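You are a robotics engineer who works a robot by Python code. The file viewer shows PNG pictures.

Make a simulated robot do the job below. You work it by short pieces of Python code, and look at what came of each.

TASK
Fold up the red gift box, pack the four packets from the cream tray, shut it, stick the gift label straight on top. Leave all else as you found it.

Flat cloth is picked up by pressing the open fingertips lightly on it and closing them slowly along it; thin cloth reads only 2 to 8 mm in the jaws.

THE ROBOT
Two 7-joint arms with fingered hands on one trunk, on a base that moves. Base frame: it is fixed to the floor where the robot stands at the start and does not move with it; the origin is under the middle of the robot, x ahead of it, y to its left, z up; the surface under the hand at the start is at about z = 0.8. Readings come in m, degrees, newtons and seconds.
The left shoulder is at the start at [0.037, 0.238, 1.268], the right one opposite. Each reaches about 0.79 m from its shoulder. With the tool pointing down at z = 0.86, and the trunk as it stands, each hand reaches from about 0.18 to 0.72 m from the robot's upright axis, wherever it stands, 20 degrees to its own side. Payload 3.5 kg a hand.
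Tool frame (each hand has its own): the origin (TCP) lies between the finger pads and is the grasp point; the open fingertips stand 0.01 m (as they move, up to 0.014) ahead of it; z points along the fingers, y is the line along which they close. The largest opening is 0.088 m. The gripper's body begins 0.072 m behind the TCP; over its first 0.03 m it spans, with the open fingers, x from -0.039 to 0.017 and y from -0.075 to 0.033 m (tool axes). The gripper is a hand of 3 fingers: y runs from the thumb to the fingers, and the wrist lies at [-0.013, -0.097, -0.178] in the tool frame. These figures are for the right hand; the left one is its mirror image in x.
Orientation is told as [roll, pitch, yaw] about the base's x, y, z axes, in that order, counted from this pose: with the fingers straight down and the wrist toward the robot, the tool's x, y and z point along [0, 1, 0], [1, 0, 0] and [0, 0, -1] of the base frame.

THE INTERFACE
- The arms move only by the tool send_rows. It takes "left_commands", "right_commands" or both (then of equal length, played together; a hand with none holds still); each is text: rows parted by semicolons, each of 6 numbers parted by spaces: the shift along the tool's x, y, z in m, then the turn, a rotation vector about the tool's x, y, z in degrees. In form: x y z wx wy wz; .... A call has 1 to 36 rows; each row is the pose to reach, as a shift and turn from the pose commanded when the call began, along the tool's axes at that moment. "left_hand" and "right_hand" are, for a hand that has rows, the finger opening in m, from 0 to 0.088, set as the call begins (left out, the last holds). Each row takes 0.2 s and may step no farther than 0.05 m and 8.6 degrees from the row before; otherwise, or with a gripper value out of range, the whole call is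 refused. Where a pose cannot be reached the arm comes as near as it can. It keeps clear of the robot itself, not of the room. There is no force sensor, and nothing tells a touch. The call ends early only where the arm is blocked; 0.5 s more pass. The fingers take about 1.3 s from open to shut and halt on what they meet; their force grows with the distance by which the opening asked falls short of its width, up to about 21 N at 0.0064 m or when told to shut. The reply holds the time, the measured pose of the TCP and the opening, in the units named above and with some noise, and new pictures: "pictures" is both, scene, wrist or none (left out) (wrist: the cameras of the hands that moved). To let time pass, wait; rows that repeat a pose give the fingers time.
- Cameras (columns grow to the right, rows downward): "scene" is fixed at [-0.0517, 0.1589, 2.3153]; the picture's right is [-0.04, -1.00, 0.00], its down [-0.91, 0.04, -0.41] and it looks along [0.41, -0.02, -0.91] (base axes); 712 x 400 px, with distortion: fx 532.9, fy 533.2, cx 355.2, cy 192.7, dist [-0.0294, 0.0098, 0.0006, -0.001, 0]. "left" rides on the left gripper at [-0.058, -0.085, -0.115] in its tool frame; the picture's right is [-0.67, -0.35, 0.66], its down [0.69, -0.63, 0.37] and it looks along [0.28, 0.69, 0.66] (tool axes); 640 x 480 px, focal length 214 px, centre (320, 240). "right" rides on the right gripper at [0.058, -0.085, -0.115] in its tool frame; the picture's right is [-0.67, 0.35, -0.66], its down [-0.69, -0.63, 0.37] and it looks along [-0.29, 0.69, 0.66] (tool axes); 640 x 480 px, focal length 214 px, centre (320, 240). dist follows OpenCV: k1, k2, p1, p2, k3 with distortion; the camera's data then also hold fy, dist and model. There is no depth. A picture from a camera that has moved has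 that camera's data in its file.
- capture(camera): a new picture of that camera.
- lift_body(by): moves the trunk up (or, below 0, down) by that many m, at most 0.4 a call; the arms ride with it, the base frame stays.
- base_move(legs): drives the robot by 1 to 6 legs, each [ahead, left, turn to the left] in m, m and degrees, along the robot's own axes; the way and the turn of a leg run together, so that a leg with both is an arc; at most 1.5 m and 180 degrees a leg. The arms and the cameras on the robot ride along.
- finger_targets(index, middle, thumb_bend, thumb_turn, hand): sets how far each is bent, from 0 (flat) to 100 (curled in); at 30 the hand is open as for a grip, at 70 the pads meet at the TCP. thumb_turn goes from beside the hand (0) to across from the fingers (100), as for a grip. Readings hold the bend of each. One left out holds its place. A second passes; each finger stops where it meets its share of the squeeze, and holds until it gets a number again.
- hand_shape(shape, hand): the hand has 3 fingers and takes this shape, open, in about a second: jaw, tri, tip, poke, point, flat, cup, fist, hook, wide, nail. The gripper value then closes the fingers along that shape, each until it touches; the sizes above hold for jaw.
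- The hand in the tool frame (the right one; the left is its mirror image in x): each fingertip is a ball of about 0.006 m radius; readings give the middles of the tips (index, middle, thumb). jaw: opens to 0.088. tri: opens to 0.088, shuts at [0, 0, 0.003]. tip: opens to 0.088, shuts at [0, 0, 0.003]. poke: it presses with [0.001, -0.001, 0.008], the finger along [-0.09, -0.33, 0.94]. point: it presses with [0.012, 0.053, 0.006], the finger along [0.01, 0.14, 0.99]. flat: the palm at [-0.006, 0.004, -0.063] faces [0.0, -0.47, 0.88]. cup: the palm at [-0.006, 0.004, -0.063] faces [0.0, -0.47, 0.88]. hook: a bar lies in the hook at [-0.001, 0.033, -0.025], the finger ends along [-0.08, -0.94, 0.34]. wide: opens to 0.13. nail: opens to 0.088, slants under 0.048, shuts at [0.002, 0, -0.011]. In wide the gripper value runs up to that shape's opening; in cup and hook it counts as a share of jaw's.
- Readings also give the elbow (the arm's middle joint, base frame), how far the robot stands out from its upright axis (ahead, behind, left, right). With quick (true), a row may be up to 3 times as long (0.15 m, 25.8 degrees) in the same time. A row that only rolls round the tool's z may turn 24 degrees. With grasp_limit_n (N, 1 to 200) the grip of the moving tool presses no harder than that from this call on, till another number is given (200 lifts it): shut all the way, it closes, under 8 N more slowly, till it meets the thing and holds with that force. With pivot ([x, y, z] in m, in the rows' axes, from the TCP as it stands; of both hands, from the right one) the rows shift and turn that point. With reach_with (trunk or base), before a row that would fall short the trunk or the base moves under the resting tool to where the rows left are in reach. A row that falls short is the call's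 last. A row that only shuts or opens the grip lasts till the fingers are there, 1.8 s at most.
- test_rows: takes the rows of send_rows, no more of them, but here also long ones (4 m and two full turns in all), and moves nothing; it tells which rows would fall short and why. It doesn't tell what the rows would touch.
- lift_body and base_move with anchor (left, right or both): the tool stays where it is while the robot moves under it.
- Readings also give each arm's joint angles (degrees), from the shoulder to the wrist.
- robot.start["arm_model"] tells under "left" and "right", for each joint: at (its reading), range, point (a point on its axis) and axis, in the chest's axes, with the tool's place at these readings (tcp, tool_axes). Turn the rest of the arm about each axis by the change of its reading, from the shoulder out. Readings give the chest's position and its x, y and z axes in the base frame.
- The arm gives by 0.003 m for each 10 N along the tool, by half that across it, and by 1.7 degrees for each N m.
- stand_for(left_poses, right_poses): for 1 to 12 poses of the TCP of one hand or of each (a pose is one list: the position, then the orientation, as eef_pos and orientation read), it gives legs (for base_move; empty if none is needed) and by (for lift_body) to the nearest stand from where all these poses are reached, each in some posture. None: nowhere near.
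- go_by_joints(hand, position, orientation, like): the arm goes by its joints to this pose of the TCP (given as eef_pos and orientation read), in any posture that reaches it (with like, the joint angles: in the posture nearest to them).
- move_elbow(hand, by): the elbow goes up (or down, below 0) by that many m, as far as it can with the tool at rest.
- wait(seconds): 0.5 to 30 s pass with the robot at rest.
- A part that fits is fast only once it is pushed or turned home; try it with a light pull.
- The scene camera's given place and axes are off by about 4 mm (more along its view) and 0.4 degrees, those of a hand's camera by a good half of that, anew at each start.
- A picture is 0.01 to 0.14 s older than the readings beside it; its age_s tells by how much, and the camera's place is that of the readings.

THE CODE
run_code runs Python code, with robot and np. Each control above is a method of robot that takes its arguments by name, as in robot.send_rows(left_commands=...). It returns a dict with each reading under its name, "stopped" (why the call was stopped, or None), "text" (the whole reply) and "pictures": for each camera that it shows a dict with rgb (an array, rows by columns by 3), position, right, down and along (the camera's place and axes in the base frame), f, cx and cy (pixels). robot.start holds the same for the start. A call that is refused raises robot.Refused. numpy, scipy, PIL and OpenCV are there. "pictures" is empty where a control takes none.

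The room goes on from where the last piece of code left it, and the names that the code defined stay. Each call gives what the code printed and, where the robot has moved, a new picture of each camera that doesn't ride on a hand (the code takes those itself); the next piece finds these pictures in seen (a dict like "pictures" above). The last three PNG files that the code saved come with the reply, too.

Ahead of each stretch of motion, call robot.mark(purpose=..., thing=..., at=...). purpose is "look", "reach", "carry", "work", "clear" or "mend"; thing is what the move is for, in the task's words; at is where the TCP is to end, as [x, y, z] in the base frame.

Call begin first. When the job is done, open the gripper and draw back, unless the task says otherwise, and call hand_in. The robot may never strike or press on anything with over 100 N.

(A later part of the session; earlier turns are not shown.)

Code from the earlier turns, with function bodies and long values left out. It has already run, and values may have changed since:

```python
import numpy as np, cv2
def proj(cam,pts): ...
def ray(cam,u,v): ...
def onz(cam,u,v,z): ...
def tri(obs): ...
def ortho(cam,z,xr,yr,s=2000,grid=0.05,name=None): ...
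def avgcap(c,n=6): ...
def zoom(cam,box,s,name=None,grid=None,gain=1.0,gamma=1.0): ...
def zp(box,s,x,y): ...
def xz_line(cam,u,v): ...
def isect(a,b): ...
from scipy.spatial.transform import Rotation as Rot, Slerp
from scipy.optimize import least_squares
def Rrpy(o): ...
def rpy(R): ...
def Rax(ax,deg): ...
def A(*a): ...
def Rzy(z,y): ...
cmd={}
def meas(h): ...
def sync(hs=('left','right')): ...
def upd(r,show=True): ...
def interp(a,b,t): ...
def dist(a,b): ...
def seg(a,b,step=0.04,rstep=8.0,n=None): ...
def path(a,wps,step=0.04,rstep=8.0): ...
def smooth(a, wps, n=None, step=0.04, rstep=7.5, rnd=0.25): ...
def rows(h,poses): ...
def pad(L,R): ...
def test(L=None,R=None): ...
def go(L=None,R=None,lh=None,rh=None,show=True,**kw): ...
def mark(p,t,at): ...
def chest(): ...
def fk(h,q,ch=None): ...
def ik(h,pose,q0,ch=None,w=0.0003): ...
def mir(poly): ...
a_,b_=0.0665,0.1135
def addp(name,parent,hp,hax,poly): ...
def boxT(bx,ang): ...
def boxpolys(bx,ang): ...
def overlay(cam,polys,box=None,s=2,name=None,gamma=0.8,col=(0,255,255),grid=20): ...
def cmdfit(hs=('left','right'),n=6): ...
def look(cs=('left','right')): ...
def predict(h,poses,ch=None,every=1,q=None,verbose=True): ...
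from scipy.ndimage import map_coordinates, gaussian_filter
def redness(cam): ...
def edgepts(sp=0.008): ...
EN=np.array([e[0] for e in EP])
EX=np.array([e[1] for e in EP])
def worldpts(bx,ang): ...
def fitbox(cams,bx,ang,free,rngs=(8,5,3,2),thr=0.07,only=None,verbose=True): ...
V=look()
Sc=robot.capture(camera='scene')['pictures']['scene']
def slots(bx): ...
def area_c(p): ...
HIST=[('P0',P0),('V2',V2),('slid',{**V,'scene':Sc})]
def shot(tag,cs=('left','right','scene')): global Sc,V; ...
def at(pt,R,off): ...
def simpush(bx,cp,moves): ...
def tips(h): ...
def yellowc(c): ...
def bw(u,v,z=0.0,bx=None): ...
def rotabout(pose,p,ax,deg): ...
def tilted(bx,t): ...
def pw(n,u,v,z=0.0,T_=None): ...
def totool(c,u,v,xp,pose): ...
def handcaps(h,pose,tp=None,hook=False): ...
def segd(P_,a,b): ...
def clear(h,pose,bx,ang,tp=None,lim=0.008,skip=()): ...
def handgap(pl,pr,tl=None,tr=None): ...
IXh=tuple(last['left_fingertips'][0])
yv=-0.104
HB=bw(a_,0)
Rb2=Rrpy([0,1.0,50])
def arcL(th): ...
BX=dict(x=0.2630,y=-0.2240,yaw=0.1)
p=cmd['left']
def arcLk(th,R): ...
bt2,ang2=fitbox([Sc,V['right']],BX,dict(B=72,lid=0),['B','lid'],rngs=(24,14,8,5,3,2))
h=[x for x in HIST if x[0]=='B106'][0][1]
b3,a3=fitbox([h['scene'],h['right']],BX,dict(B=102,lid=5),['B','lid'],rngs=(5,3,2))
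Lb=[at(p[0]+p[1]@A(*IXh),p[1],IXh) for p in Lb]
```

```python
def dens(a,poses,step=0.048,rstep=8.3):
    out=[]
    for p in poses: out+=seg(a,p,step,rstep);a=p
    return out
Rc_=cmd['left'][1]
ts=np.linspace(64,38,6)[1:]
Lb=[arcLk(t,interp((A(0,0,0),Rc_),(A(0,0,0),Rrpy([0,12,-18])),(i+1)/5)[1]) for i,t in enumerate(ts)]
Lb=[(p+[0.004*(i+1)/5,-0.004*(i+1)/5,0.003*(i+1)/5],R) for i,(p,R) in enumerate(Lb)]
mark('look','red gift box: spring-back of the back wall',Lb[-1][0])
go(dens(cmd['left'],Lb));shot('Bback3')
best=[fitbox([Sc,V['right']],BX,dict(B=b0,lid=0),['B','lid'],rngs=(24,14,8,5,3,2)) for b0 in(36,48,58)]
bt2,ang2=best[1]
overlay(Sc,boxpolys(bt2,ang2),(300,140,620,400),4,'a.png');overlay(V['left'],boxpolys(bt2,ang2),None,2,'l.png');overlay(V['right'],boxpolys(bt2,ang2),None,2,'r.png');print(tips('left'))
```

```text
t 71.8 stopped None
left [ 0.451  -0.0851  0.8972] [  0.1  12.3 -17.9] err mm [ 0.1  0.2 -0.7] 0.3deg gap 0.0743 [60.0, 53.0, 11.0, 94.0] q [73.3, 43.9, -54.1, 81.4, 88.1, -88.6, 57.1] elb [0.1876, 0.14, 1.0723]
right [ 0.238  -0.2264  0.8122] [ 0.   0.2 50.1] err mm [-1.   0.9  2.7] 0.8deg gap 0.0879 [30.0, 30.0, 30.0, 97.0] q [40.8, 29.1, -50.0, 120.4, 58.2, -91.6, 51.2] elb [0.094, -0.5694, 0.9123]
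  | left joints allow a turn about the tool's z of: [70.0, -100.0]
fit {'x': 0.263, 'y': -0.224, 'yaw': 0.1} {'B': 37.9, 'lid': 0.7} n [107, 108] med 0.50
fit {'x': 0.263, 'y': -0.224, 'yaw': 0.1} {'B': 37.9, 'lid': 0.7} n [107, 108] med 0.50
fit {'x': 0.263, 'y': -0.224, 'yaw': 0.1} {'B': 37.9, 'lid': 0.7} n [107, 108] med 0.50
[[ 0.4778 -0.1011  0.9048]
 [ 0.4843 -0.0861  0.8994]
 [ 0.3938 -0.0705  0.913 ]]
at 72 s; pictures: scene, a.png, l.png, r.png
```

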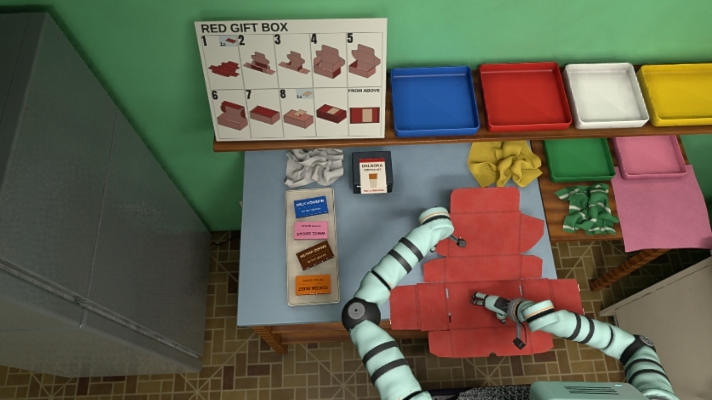

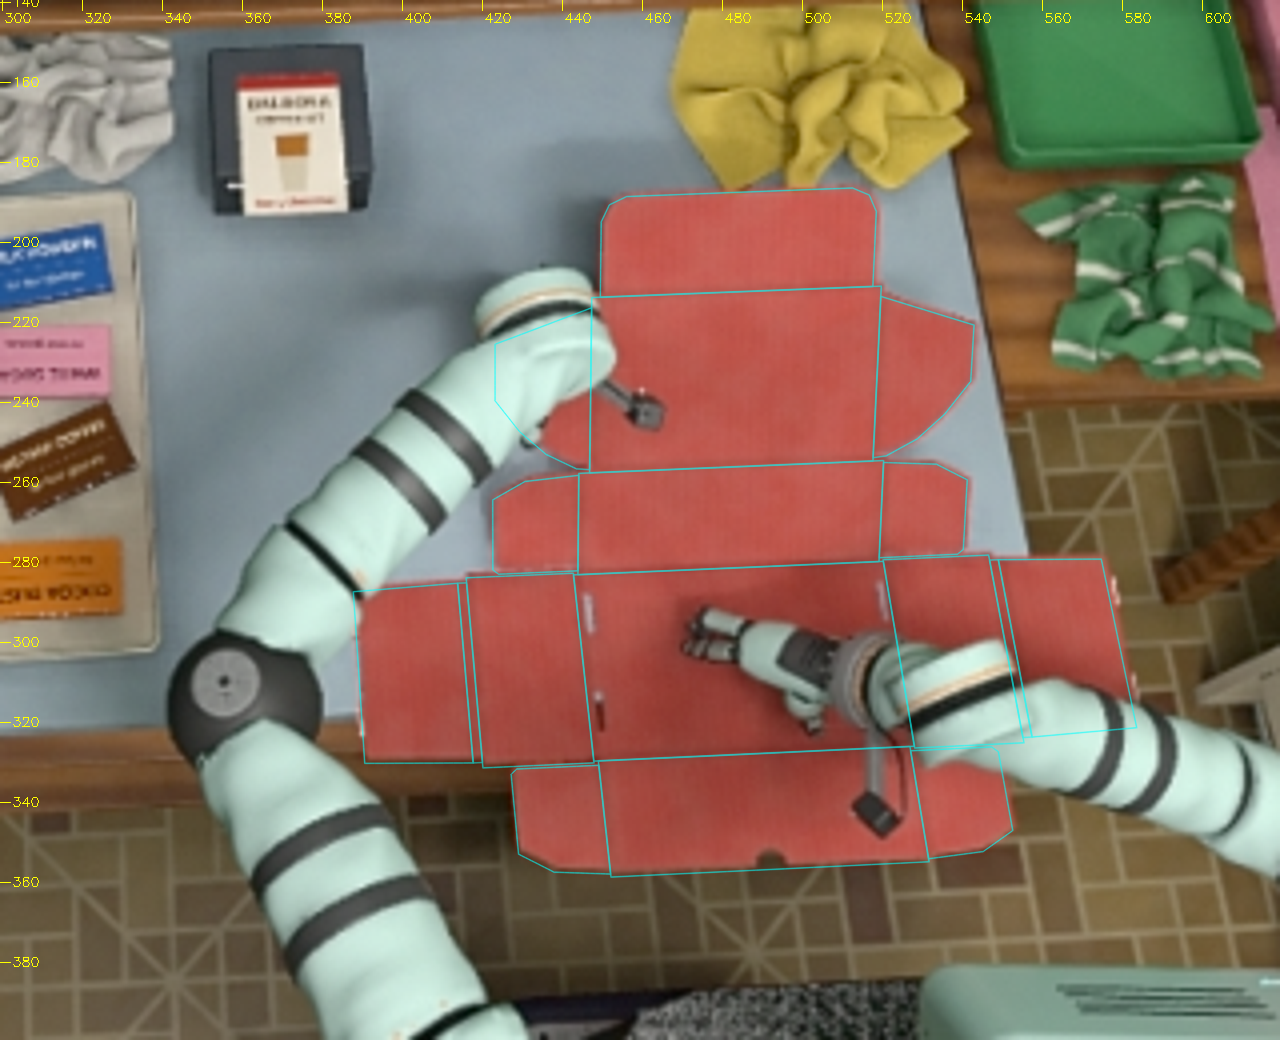

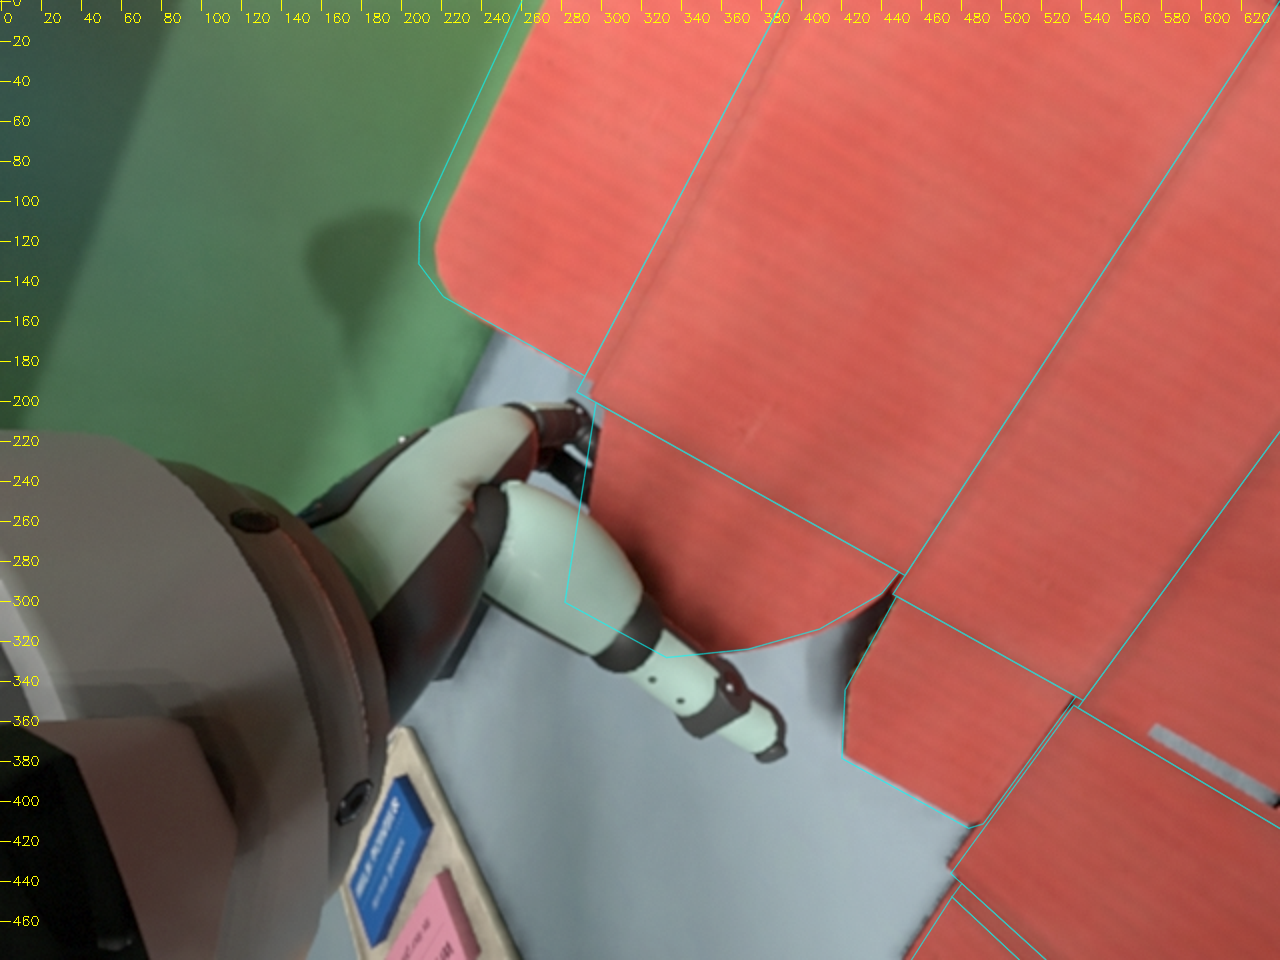

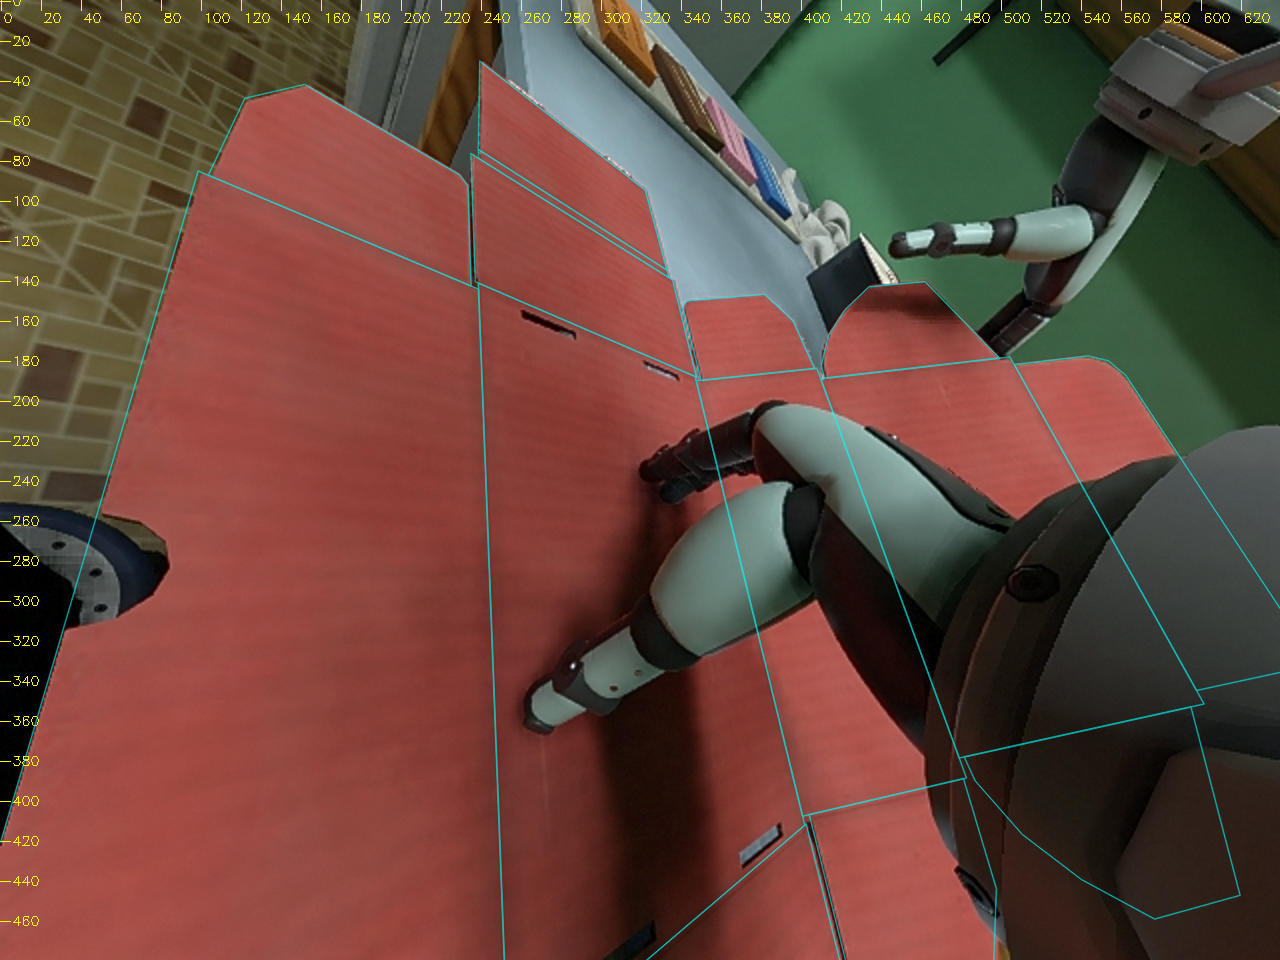

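```python
HD={x[0]:x[1] for x in HIST};print(list(HD))
CAL={c:np.zeros(6) for c in('left','right','scene')}
def cal(cam,name,v=None):
    v=CAL[name] if v is None else v
    B=np.c_[cam['right'],cam['down'],cam['along']];U,_,Vt=np.linalg.svd(B);B=U@Vt
    B2=B@Rot.from_rotvec(np.radians(v[3:])).as_matrix();d=dict(cam)
    d['position']=cam['position']+B@v[:3]*1e-3;d['right'],d['down'],d['along']=B2.T;return d
def matches(c,red,bx,ang,rr,thr=0.07):
    X,D=worldpts(bx,ang)
    H,W=red.shape;uv=proj(c,X);t=proj(c,X+D*1e-4)-uv;t/=np.linalg.norm(t,axis=1)[:,None]+1e-12;nn=np.c_[-t[:,1],t[:,0]]
    ok=((X-c['position'])@c['along']>0.02)&(uv[:,0]>5)&(uv[:,0]<W-5)&(uv[:,1]>5)&(uv[:,1]<H-5)
    mk=np.zeros((H*3,W*3),np.uint8)
    for n,p in boxpolys(bx,ang).items():
        z=(p-c['position'])@c['along'];q=[]
        for i in range(len(p)):
            j=(i+1)%len(p)
            if z[i]>0.01:q.append(p[i])
            if (z[i]>0.01)!=(z[j]>0.01):q.append(p[i]+(p[j]-p[i])*(0.01-z[i])/(z[j]-z[i]))
        if len(q)>2: cv2.fillPoly(mk,[np.clip((proj(c,np.array(q))+.5)*3,-3e4,3e4).astype(np.int32)],1)
    inm=lambda q:map_coordinates(mk,[(q[:,1]+.5)*3,(q[:,0]+.5)*3],order=0,mode='nearest')
    i1,i2=inm(uv+nn*2.5),inm(uv-nn*2.5);ok&=i1!=i2;nn=nn*np.where(i1>i2,1,-1)[:,None]
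    s=np.arange(-rr,rr+.01,0.125);q=uv[:,None]+nn[:,None]*s[None,:,None]
    samp=lambda q:map_coordinates(red,[q[...,1],q[...,0]],order=1,mode='nearest')
    g=samp(q+nn[:,None]*.75)-samp(q-nn[:,None]*.75);j=g.argmax(1);tgt=uv+nn*s[j][:,None]
    ok&=(g.max(1)>thr)&(j>0)&(j<len(s)-1)&(samp(tgt+nn*2)>0.25)&(samp(tgt-nn*2)<0.15)
    return ok,tgt,nn
SH=[('P0','a',{}),('V2','a',{}),('slid','b',{}),('pull1','c',{}),('behind lid','c',{}),('pull2','d',{}),('pull3','e',{}),('cloth down','f',{}),('backed','g',{}),('square','h',{}),('overhang','i',{}),('hold','j',{}),
    ('B65','k',dict(B=61,lid=4.5)),('B106','k',dict(B=99.8,lid=4.5)),('Bback','k',dict(B=78.5,lid=1.6)),('Bback2','k',dict(B=62.3,lid=1.5)),('Bback3','k',dict(B=37.9,lid=.7))]
PS=dict(a=(435.8,-207.2,-.1),b=(426.8,-202.2,-.1),c=(421.6,-197.7,.1),d=(389.6,-211.3,2.86),e=(364,-226.9,5.85),f=(323.5,-246,10.45),g=(322.8,-246.8,10.5),h=(297.8,-229,2.63),i=(263.6,-227.2,.2),j=(263.6,-226.5,.2),k=(263,-224,.1))
REDS={(t,c):redness(HD[t][c]) for t,_,_ in SH for c in HD[t]}
par={('cal',c):np.zeros(6) for c in CAL};sig={('cal','scene'):A(4,4,8,.4,.4,.4),('cal','left'):A(2.5,2.5,2.5,.3,.3,.3),('cal','right'):A(2.5,2.5,2.5,.3,.3,.3)}
for k,v in PS.items(): par[('pose',k)]=A(*v);sig[('pose',k)]=A(50,50,20)
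for t,_,a in SH:
    if a: par[('ang',t)]=A(a['B'],a['lid'],0);sig[('ang',t)]=A(30,30,3)
par[('z',)]=A(801.5);sig[('z',)]=A(1.5);par[('sc',)]=A(0,0,0);sig[('sc',)]=A(10,10,1.5);par[('bias',)]=A(0,0,0);sig[('bias',)]=A(.5,.5,.5)
for t,_,_ in SH:
    for c in HD[t]:
        if c!='scene': par[('n',t,c)]=np.zeros(6);sig[('n',t,c)]=A(.5,.5,.5,.1,.1,.1)
keys=list(par);x0=np.concatenate([par[k] for k in keys]);sg=np.concatenate([sig[k] for k in keys]);idx={};o=0
for k in keys: idx[k]=slice(o,o+len(par[k]));o+=len(par[k])
def state(x,t,pk,a):
    p=x[idx[('pose',pk)]];bx=dict(x=p[0]/1e3,y=p[1]/1e3,yaw=p[2],z=x[idx[('z',)]][0]/1e3)
    an=dict(zip(('B','lid','dL'),x[idx[('ang',t)]])) if a else {}
    return bx,an
def wpts(x,bx,an,ok):
    s=x[idx[('sc',)]];T=boxT(bx,an);X=np.zeros_like(EX);E=EX+[0,0,s[2]*1e-3]
    for n,(R,t) in T.items():
        m=EN==n;X[m]=E[m]@R.T+t
    c=A(bx['x'],bx['y'],bx['z']);return (c+(X-c)*(1+A(s[0],s[1],s[0])*1e-3)-[0,0,s[2]*1e-3])[ok]
def camx(x,t,c): return cal(HD[t][c],c,x[idx[('cal',c)]]+(x[idx[('n',t,c)]] if c!='scene' else 0))
from scipy.sparse import lil_matrix
x=x0.copy()
for rr in(6,3,2):
    M={}
    for t,pk,a in SH:
        bx,an=state(x,t,pk,a)
        for c in HD[t]: M[t,c]=matches(camx(x,t,c),REDS[t,c],bx,an,rr*(0.5 if c=='scene' else 1)+.5)
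    def res(x):
        o=[]
        for t,pk,a in SH:
            bx,an=state(x,t,pk,a)
            for c in HD[t]:
                ok,tg,nn=M[t,c];e=((proj(camx(x,t,c),wpts(x,bx,an,ok))-tg[ok])*nn[ok]).sum(1)+x[idx[('bias',)]][['left','right','scene'].index(c)]
                e=e/0.6;o.append(np.sign(e)*np.sqrt(np.log1p(e*e)))
        return np.concatenate(o+[(x-x0)/sg])
    n=len(res(x));J=lil_matrix((n,len(x)),dtype=int);o=0
    for t,pk,a in SH:
        for c in HD[t]:
            m=int(M[t,c][0].sum())
            for k in[('cal',c),('pose',pk),('ang',t),('z',),('sc',),('bias',),('n',t,c)]:
                if k in idx: J[o:o+m,idx[k]]=1
            o+=m
    for i in range(len(x)):J[o+i,i]=1
    s=least_squares(res,x,jac_sparsity=J,x_scale=np.minimum(sg,1),max_nfev=15);x=s.x;print(rr,n,s.cost)
for k in keys:
    if k[0]!='n':print(k,x[idx[k]].round(2))
```

```text
['P0', 'V2', 'slid', 'pull1', 'behind lid', 'pull2', 'pull3', 'pull4', 'cloth down', 'backed', 'square', 'overhang', 'hold', 'seesaw', 'hook', 'hook2', 'hooked', 'B65', 'B106', 'Bback', 'Bback2', 'Bback3']
6 4533 949.6304121135951
3 4547 815.7832792787232
2 4382 636.5556981260181
('cal', 'left') [-2.67 -2.42 -4.43 -0.22 -0.02  0.21]
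('cal', 'right') [-0.63 -0.24 -1.58 -0.05  0.05  0.2 ]
('cal', 'scene') [-0.44  0.97 -3.25 -0.03 -0.01  0.18]
('pose', 'a') [ 434.24 -206.54   -0.34]
('pose', 'b') [ 425.68 -201.6    -0.24]
('pose', 'c') [ 420.77 -197.12   -0.05]
('pose', 'd') [ 388.72 -210.74    2.77]
('pose', 'e') [ 363.27 -226.35    5.74]
('pose', 'f') [ 322.92 -245.08   10.26]
('pose', 'g') [ 322.43 -245.59   10.34]
('pose', 'h') [ 297.4  -227.91    2.36]
('pose', 'i') [ 263.32 -225.79    0.02]
('pose', 'j') [ 261.19 -225.17   -0.34]
('pose', 'k') [ 261.66 -224.01   -0.36]
('ang', 'B65') [58.08  9.32  2.16]
('ang', 'B106') [101.36   3.13   6.52]
('ang', 'Bback') [78.68  2.51  1.77]
('ang', 'Bback2') [61.72  2.6   1.34]
('ang', 'Bback3') [37.94  0.75  0.41]
('z',) [801.73]
('sc',) [-1.79  3.51 -0.6 ]
('bias',) [-0.41 -0.41  0.2 ]
at 72 s; pictures: none, as the robot has not moved
```

```python
for c in CAL: CAL[c]=x[idx[('cal',c)]].copy()
ZB=0.8017
def look(cs=('left','right')):
    return {c:cal(robot.capture(camera=c)['pictures'][c],c) for c in cs}
def fitbox(cams,bx,ang,free,rngs=(8,5,3,2),verbose=True,prior=0.02):
    bx=dict(bx);bx.setdefault('z',ZB);ang=dict(ang);reds=[redness(c) for c in cams]
    def unpack(v):
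        b=dict(bx);a=dict(ang)
        for k,x in zip(free,v):
            if k in('x','y','z'): b[k]=bx[k]+x*1e-3
            elif k in('yaw','pitch','roll'): b[k]=bx.get(k,0)+x
            else: a[k]=ang.get(k,0)+x
        return b,a
    for rg in rngs:
        M=[matches(c,red,bx,ang,rg*(0.5 if 'dist' in c else 1)+.5) for c,red in zip(cams,reds)]
        def res(v):
            b,a=unpack(v);X,_=worldpts(b,a)
            return np.concatenate([((proj(c,X[ok])-tg[ok])*nn[ok]).sum(1)+(0.2 if 'dist' in c else -0.4) for c,(ok,tg,nn) in zip(cams,M)]+[v*prior])
        s=least_squares(res,np.zeros(len(free)),loss='cauchy',f_scale=max(0.6,rg/5));bx,ang=unpack(s.x)
    if verbose: print('fit',{k:round(float(v),4 if k in'xyz' else 1) for k,v in bx.items()},{k:round(float(v),1) for k,v in ang.items()},'n',[int(m[0].sum()) for m in M],'med %.2f'%np.median(abs(s.fun)))
    return bx,ang
def show3(bx,ang,cs=('scene','left','right'),sb=(330,170,610,400)):
    pl=boxpolys(bx,ang) if bx else {}
    for c in cs:
        if c=='scene': overlay(V[c],pl,sb,4.6,'a.png')
        else: overlay(V[c],pl,None,2,c[0]+'.png',gamma=0.7)
BX=dict(x=0.2617,y=-0.2240,yaw=-0.35,z=ZB);HB=bw(a_,0.12)
Rs=Rax('x',25)@Rrpy([0,-1.5,0])
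TPs=[(0.005,0.0365,0.003),(-0.0094,0.0375,0.0035),(0,-0.0375,0.002)]
ps=bw(0.016,-0.199);ps[2]=0.8125
print([np.round(ps+Rs@A(*t),4) for t in TPs])
RM=smooth(cmd['right'],[(cmd['right'][0]+[0,-0.005,0.03],Rb2),(ps+[-0.003,-0.003,0.035],Rs),(ps,Rs)],step=0.035)
for p in RM: print(clear('right',p,BX,dict(B=38),TPs),end=' | ')
predict('right',RM)
def arcL(th):
    r=np.interp(th,[20,55,125,156],[0.184,0.175,0.172,0.135]);pit=np.interp(th,[20,70,125,156],[15,10,7,7]);yw=np.interp(th,[38,115,156],[-18,-48,-80])
    t=np.radians(th);off=np.interp(th,[110,156],[0.0085,0.014]);p=A(HB[0]+r*np.cos(t)+off*np.sin(t),np.interp(th,[30,110,156],[-0.102,-0.100,-0.102]),0.8025+r*np.sin(t)-off*np.cos(t))
    return at(p,Rrpy([0,pit,yw]),IXh)
for th in(40,60,80,100,115,125,135,145,156):
    p=arcL(th);a2=dict(B=th-5,lid=9)
    print(th,clear('left',p,BX,a2),'| R:',clear('right',(ps,Rs),BX,a2,TPs,skip=('SR','spR','IR')))
LO=dens(cmd['left'],[arcL(t) for t in np.linspace(44,156,19)])
predict('left',LO);print(len(LO));print(test(L=LO))
```

```text
[array([ 0.3131, -0.4177,  0.8128]), array([ 0.3141, -0.4305,  0.8062]), array([ 0.239 , -0.4218,  0.8098])]
 |  |  |  |  |  |  |  |  | middle3/IR:-2 middle3/TABLE:0 thumb3/IR:0 thumb3/spR:0 middle3/spR:2 thumb3/SR:3 thumb3/TABLE:3 index3/SR:4 index3/spR:4 index3/IR:5 index3/TABLE:7 | right max err 0.0mm 0.0deg elbow z min 0.913 end [-0.055 -0.673  0.913] wrist z 0.966 1.013 q [  9.  45. -17. 126.  55. -72.  69.]
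40 index3/dL:2 index1/lid:3 index1/dL:6 index1/tuck:8 index2/dL:8 | R: middle3/TABLE:0 thumb3/TABLE:3 index3/TABLE:7
60 index3/dL:2 index1/lid:3 index1/dL:7 index1/tuck:7 | R: middle3/TABLE:0 thumb3/TABLE:3 index3/TABLE:7
80 index3/dL:2 | R: middle3/TABLE:0 thumb3/TABLE:3 index3/TABLE:7
100 index3/dL:2 | R: middle3/TABLE:0 thumb3/TABLE:3 index3/TABLE:7
115 index3/dL:2 | R: middle3/TABLE:0 thumb3/TABLE:3 index3/TABLE:7
125 index3/dL:3 | R: middle3/TABLE:0 thumb3/TABLE:3 index3/TABLE:7
135 index3/dL:4 | R: middle3/TABLE:0 thumb3/TABLE:3 index3/TABLE:7
145 index3/dL:4 middle3/dL:8 | R: middle3/TABLE:0 thumb3/TABLE:3 index3/TABLE:7
156 index3/dL:4 middle3/dL:5 | R: middle3/TABLE:0 thumb3/TABLE:3 index3/TABLE:7
left max err 0.0mm 0.0deg elbow z min 1.037 end [0.07  0.253 1.037] wrist z 1.047 1.156 q [ 44.  65. -45. 128.  99. -77.   6.]
19
every row is in reach
left fingertips at the last pose, as now bent (base frame): [[0.212, -0.102, 0.869], [0.228, -0.101, 0.864], [0.199, -0.013, 0.869]]
at 72 s; pictures: scene
```

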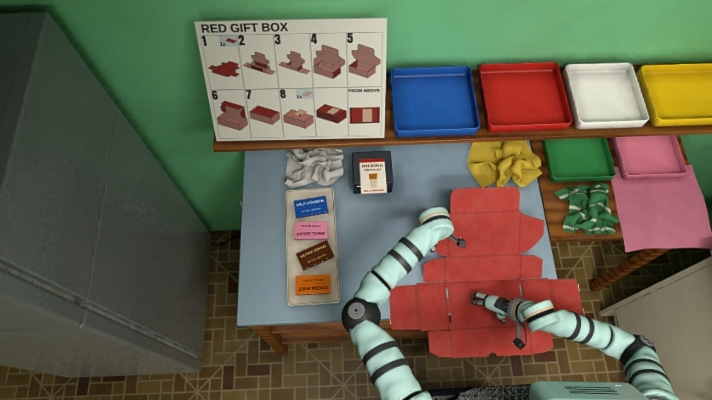

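```python
Rs=Rax('x',25)@Rrpy([0,-3.5,0]);ps=bw(0.019,-0.199);ps[2]=0.8103
print([np.round(ps+Rs@A(*t),4) for t in TPs])
RM=smooth(cmd['right'],[(cmd['right'][0]+[0,-0.005,0.03],Rb2),(ps+[-0.003,-0.003,0.035],Rs),(ps,Rs)],step=0.035)
mark('reach','red gift box: held by its right side wall',ps)
go(R=RM,rh=0.063);print(tips('right'))
LO=dens(cmd['left'],[arcL(t) for t in np.linspace(46,110,9)])
mark('work','red gift box: back wall overbent',arcL(156)[0])
go(L=LO);shot('B110');print(tips('right'))
b2,a2=fitbox([Sc,V['right'],V['left']],BX,dict(B=105,lid=6),['x','y','yaw','B','lid','dL'],rngs=(14,8,5,3,2));show3(b2,a2)
```

```text
[array([ 0.3161, -0.4183,  0.8117]), array([ 0.3171, -0.4311,  0.8052]), array([ 0.2422, -0.4213,  0.8064])]
t 74.2 stopped None
left [ 0.4504 -0.0854  0.8981] [  0.2  12.2 -18.1] err mm [-0.5 -0.1  0.2] 0.3deg gap 0.0743 [60.0, 53.0, 11.0, 94.0] q [73.1, 43.8, -54.2, 81.2, 87.9, -88.4, 56.9] elb [0.1865, 0.1371, 1.0739]
right [ 0.2777 -0.4236  0.8137] [25.  -3.3 -1.3] err mm [-1.8 -0.5  3.4] 0.2deg gap 0.0628 [41.0, 42.0, 42.0, 99.0] q [8.7, 45.3, -16.9, 126.9, 51.9, -69.9, 70.5] elb [-0.0575, -0.6754, 0.9148]
  | right joints allow a turn about the tool's z of: [70.0, -40.0]
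[[ 0.3151 -0.4187  0.814 ]
 [ 0.3148 -0.4313  0.8098]
 [ 0.2394 -0.422   0.8103]]
t 76.6 stopped None
left [ 0.2608 -0.0728  0.9569] [ -0.1   7.8 -45.6] err mm [-1.8  0.4  0.1] 0.5deg gap 0.0746 [59.0, 53.0, 11.0, 94.0] q [61.6, 68.6, -44.0, 130.1, 100.2, -87.1, 52.6] elb [0.1042, 0.2446, 1.1002]
right [ 0.2786 -0.4239  0.8135] [24.9 -3.1 -1.3] err mm [-0.9 -0.8  3.2] 0.2deg gap 0.0606 [43.0, 45.0, 43.0, 99.0] q [9.1, 45.4, -17.0, 126.8, 52.3, -70.2, 70.5] elb [-0.0575, -0.6753, 0.914]
  | left joints allow a turn about the tool's z of: [90.0, -80.0]
[[ 0.3158 -0.4184  0.8139]
 [ 0.3129 -0.4312  0.8096]
 [ 0.2435 -0.421   0.8087]]
fit {'x': 0.2552, 'y': -0.2188, 'yaw': 7.0, 'z': 0.8017} {'B': 102.2, 'lid': -0.1, 'dL': 4.1} n [255, 17, 29] med 0.23
at 77 s; pictures: scene, a.png, l.png, r.png
```

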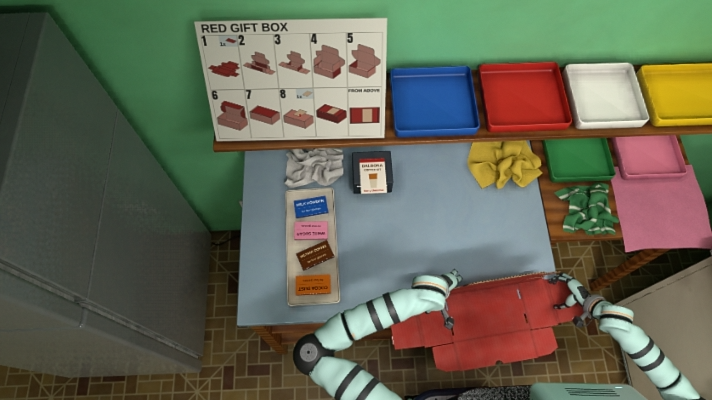

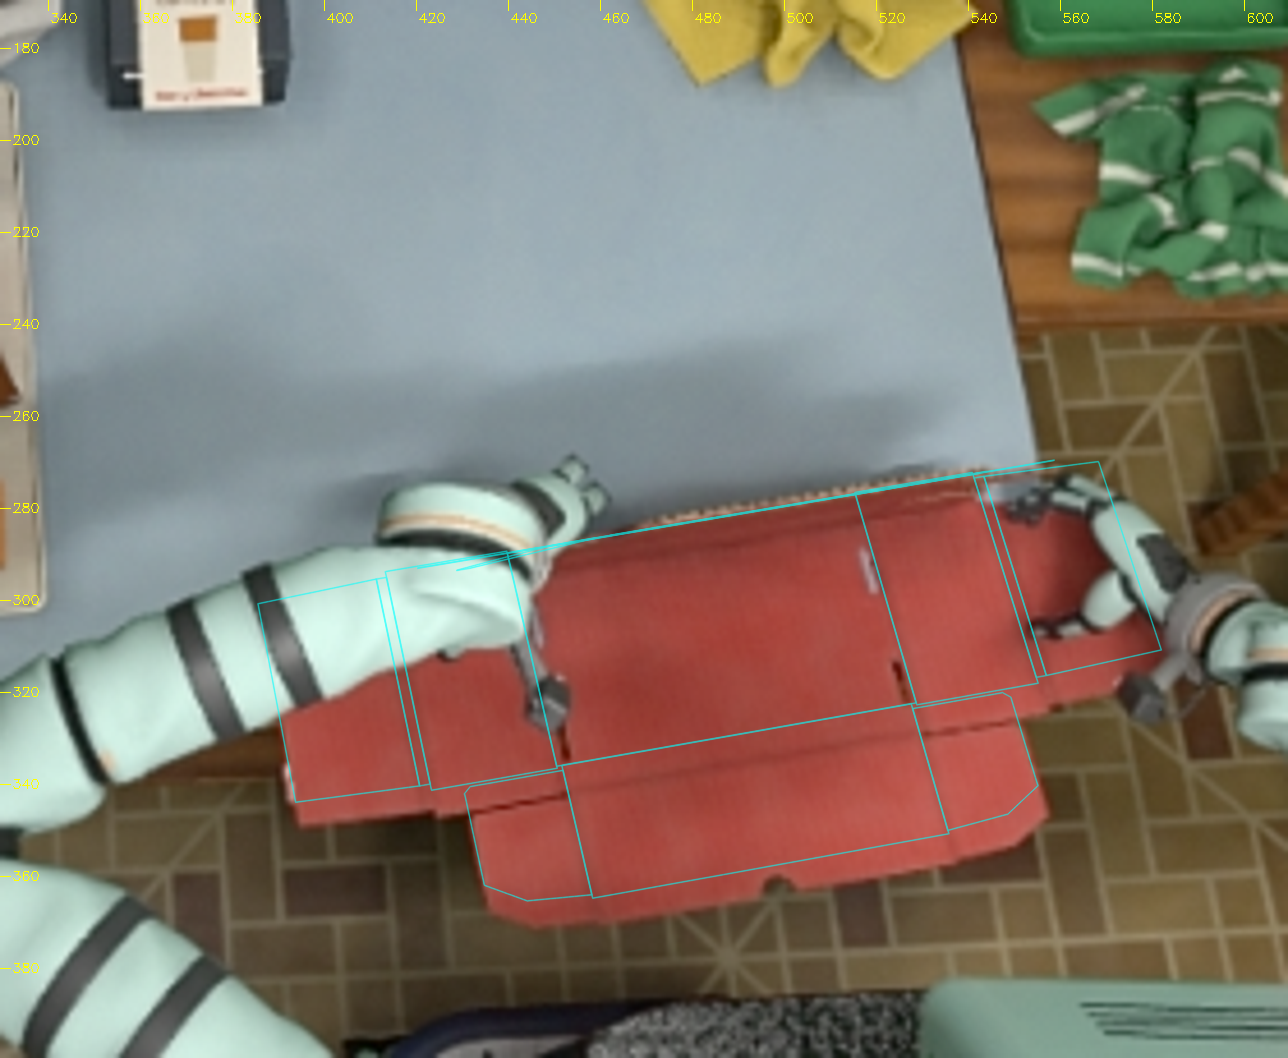

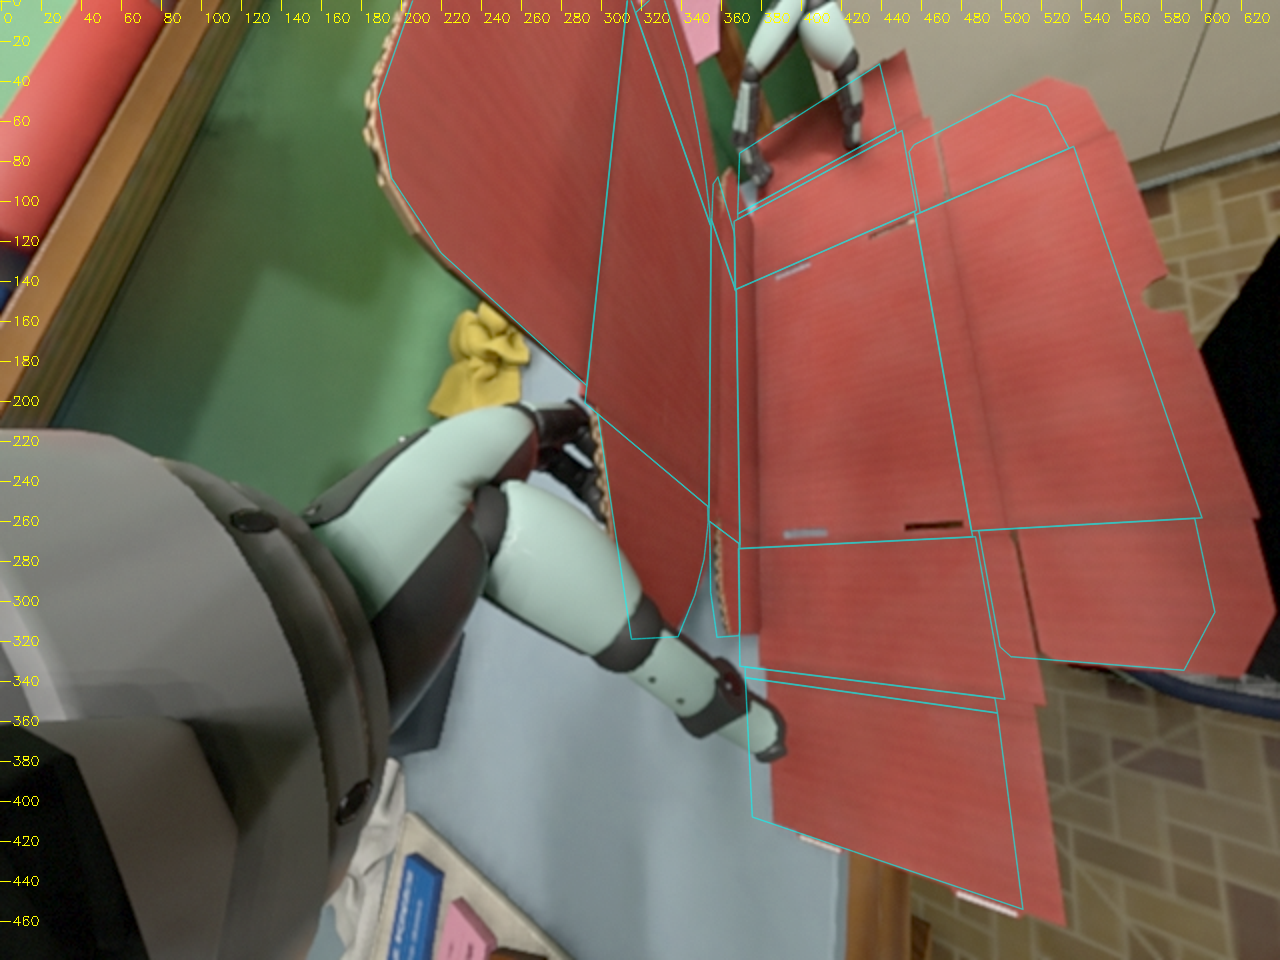

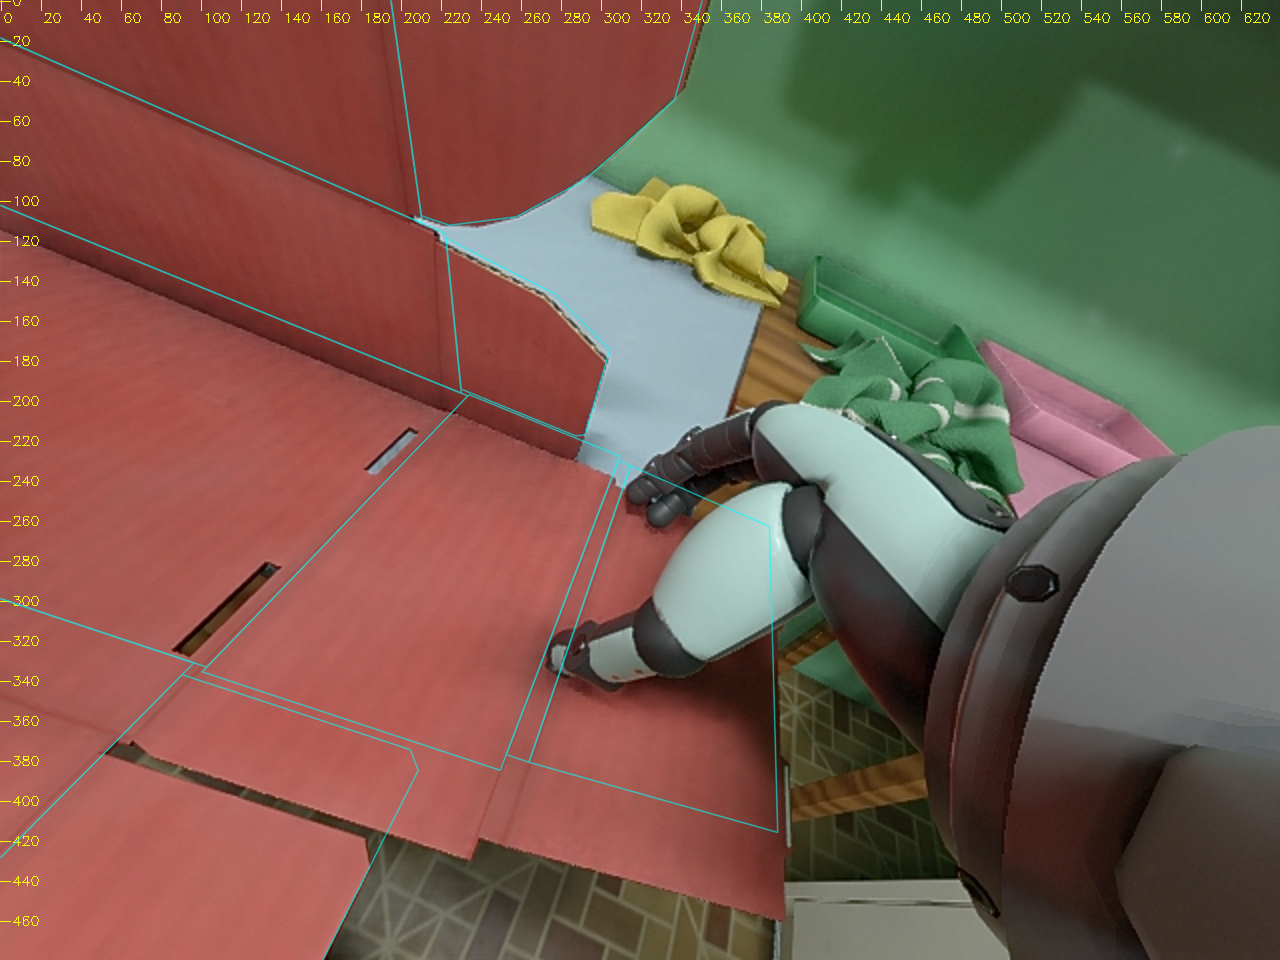

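```python
b2,a2=fitbox([Sc,V['right'],V['left']],dict(x=0.238,y=-0.221,yaw=6.3),dict(B=94,lid=9,dL=3),['x','y','yaw','pitch','roll','z','B','lid','dL','SL','F'],rngs=(14,8,5,3,2));show3(b2,a2,('left','right'))
for t,a0 in(('B65',dict(B=58,lid=9)),('B106',dict(B=95,lid=13)),('Bback',dict(B=77,lid=4)),('Bback2',dict(B=61,lid=3)),('Bback3',dict(B=38,lid=1))):
    cs=[cal(HD[t][c],c) for c in('scene','right','left')];print(t,end=' ')
    bb,aa=fitbox(cs,BX,a0,['x','y','yaw','pitch','B','lid','dL'],rngs=(10,6,3,2))
    if t=='B106': overlay(cs[2],boxpolys(bb,aa),None,2,'a.png')
```

```text
fit {'x': 0.2384, 'y': -0.2215, 'yaw': 6.7, 'z': 0.7993, 'pitch': -1.0, 'roll': -0.1} {'B': 88.4, 'lid': 12.8, 'dL': 6.5, 'SL': 2.0, 'F': 2.8} n [171, 28, 70] med 0.19
B65 fit {'x': 0.2617, 'y': -0.2234, 'yaw': -0.4, 'z': 0.8017, 'pitch': 0.2} {'B': 58.0, 'lid': 9.5, 'dL': 2.9} n [83, 89, 62] med 0.36
B106 fit {'x': 0.2645, 'y': -0.2235, 'yaw': -0.0, 'z': 0.8017, 'pitch': 0.5} {'B': 103.1, 'lid': 5.0, 'dL': 2.6} n [186, 70, 56] med 0.48
Bback fit {'x': 0.2613, 'y': -0.224, 'yaw': -0.4, 'z': 0.8017, 'pitch': -0.6} {'B': 78.0, 'lid': 2.5, 'dL': 1.9} n [71, 80, 61] med 0.35
Bback2 fit {'x': 0.2616, 'y': -0.223, 'yaw': -0.4, 'z': 0.8017, 'pitch': -0.1} {'B': 60.5, 'lid': 4.1, 'dL': 1.9} n [100, 93, 63] med 0.35
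Bback3 fit {'x': 0.2615, 'y': -0.223, 'yaw': -0.4, 'z': 0.8017, 'pitch': 0.0} {'B': 38.2, 'lid': 0.3, 'dL': 0.6} n [102, 101, 43] med 0.33
at 77 s; pictures: l.png, r.png, a.png
```

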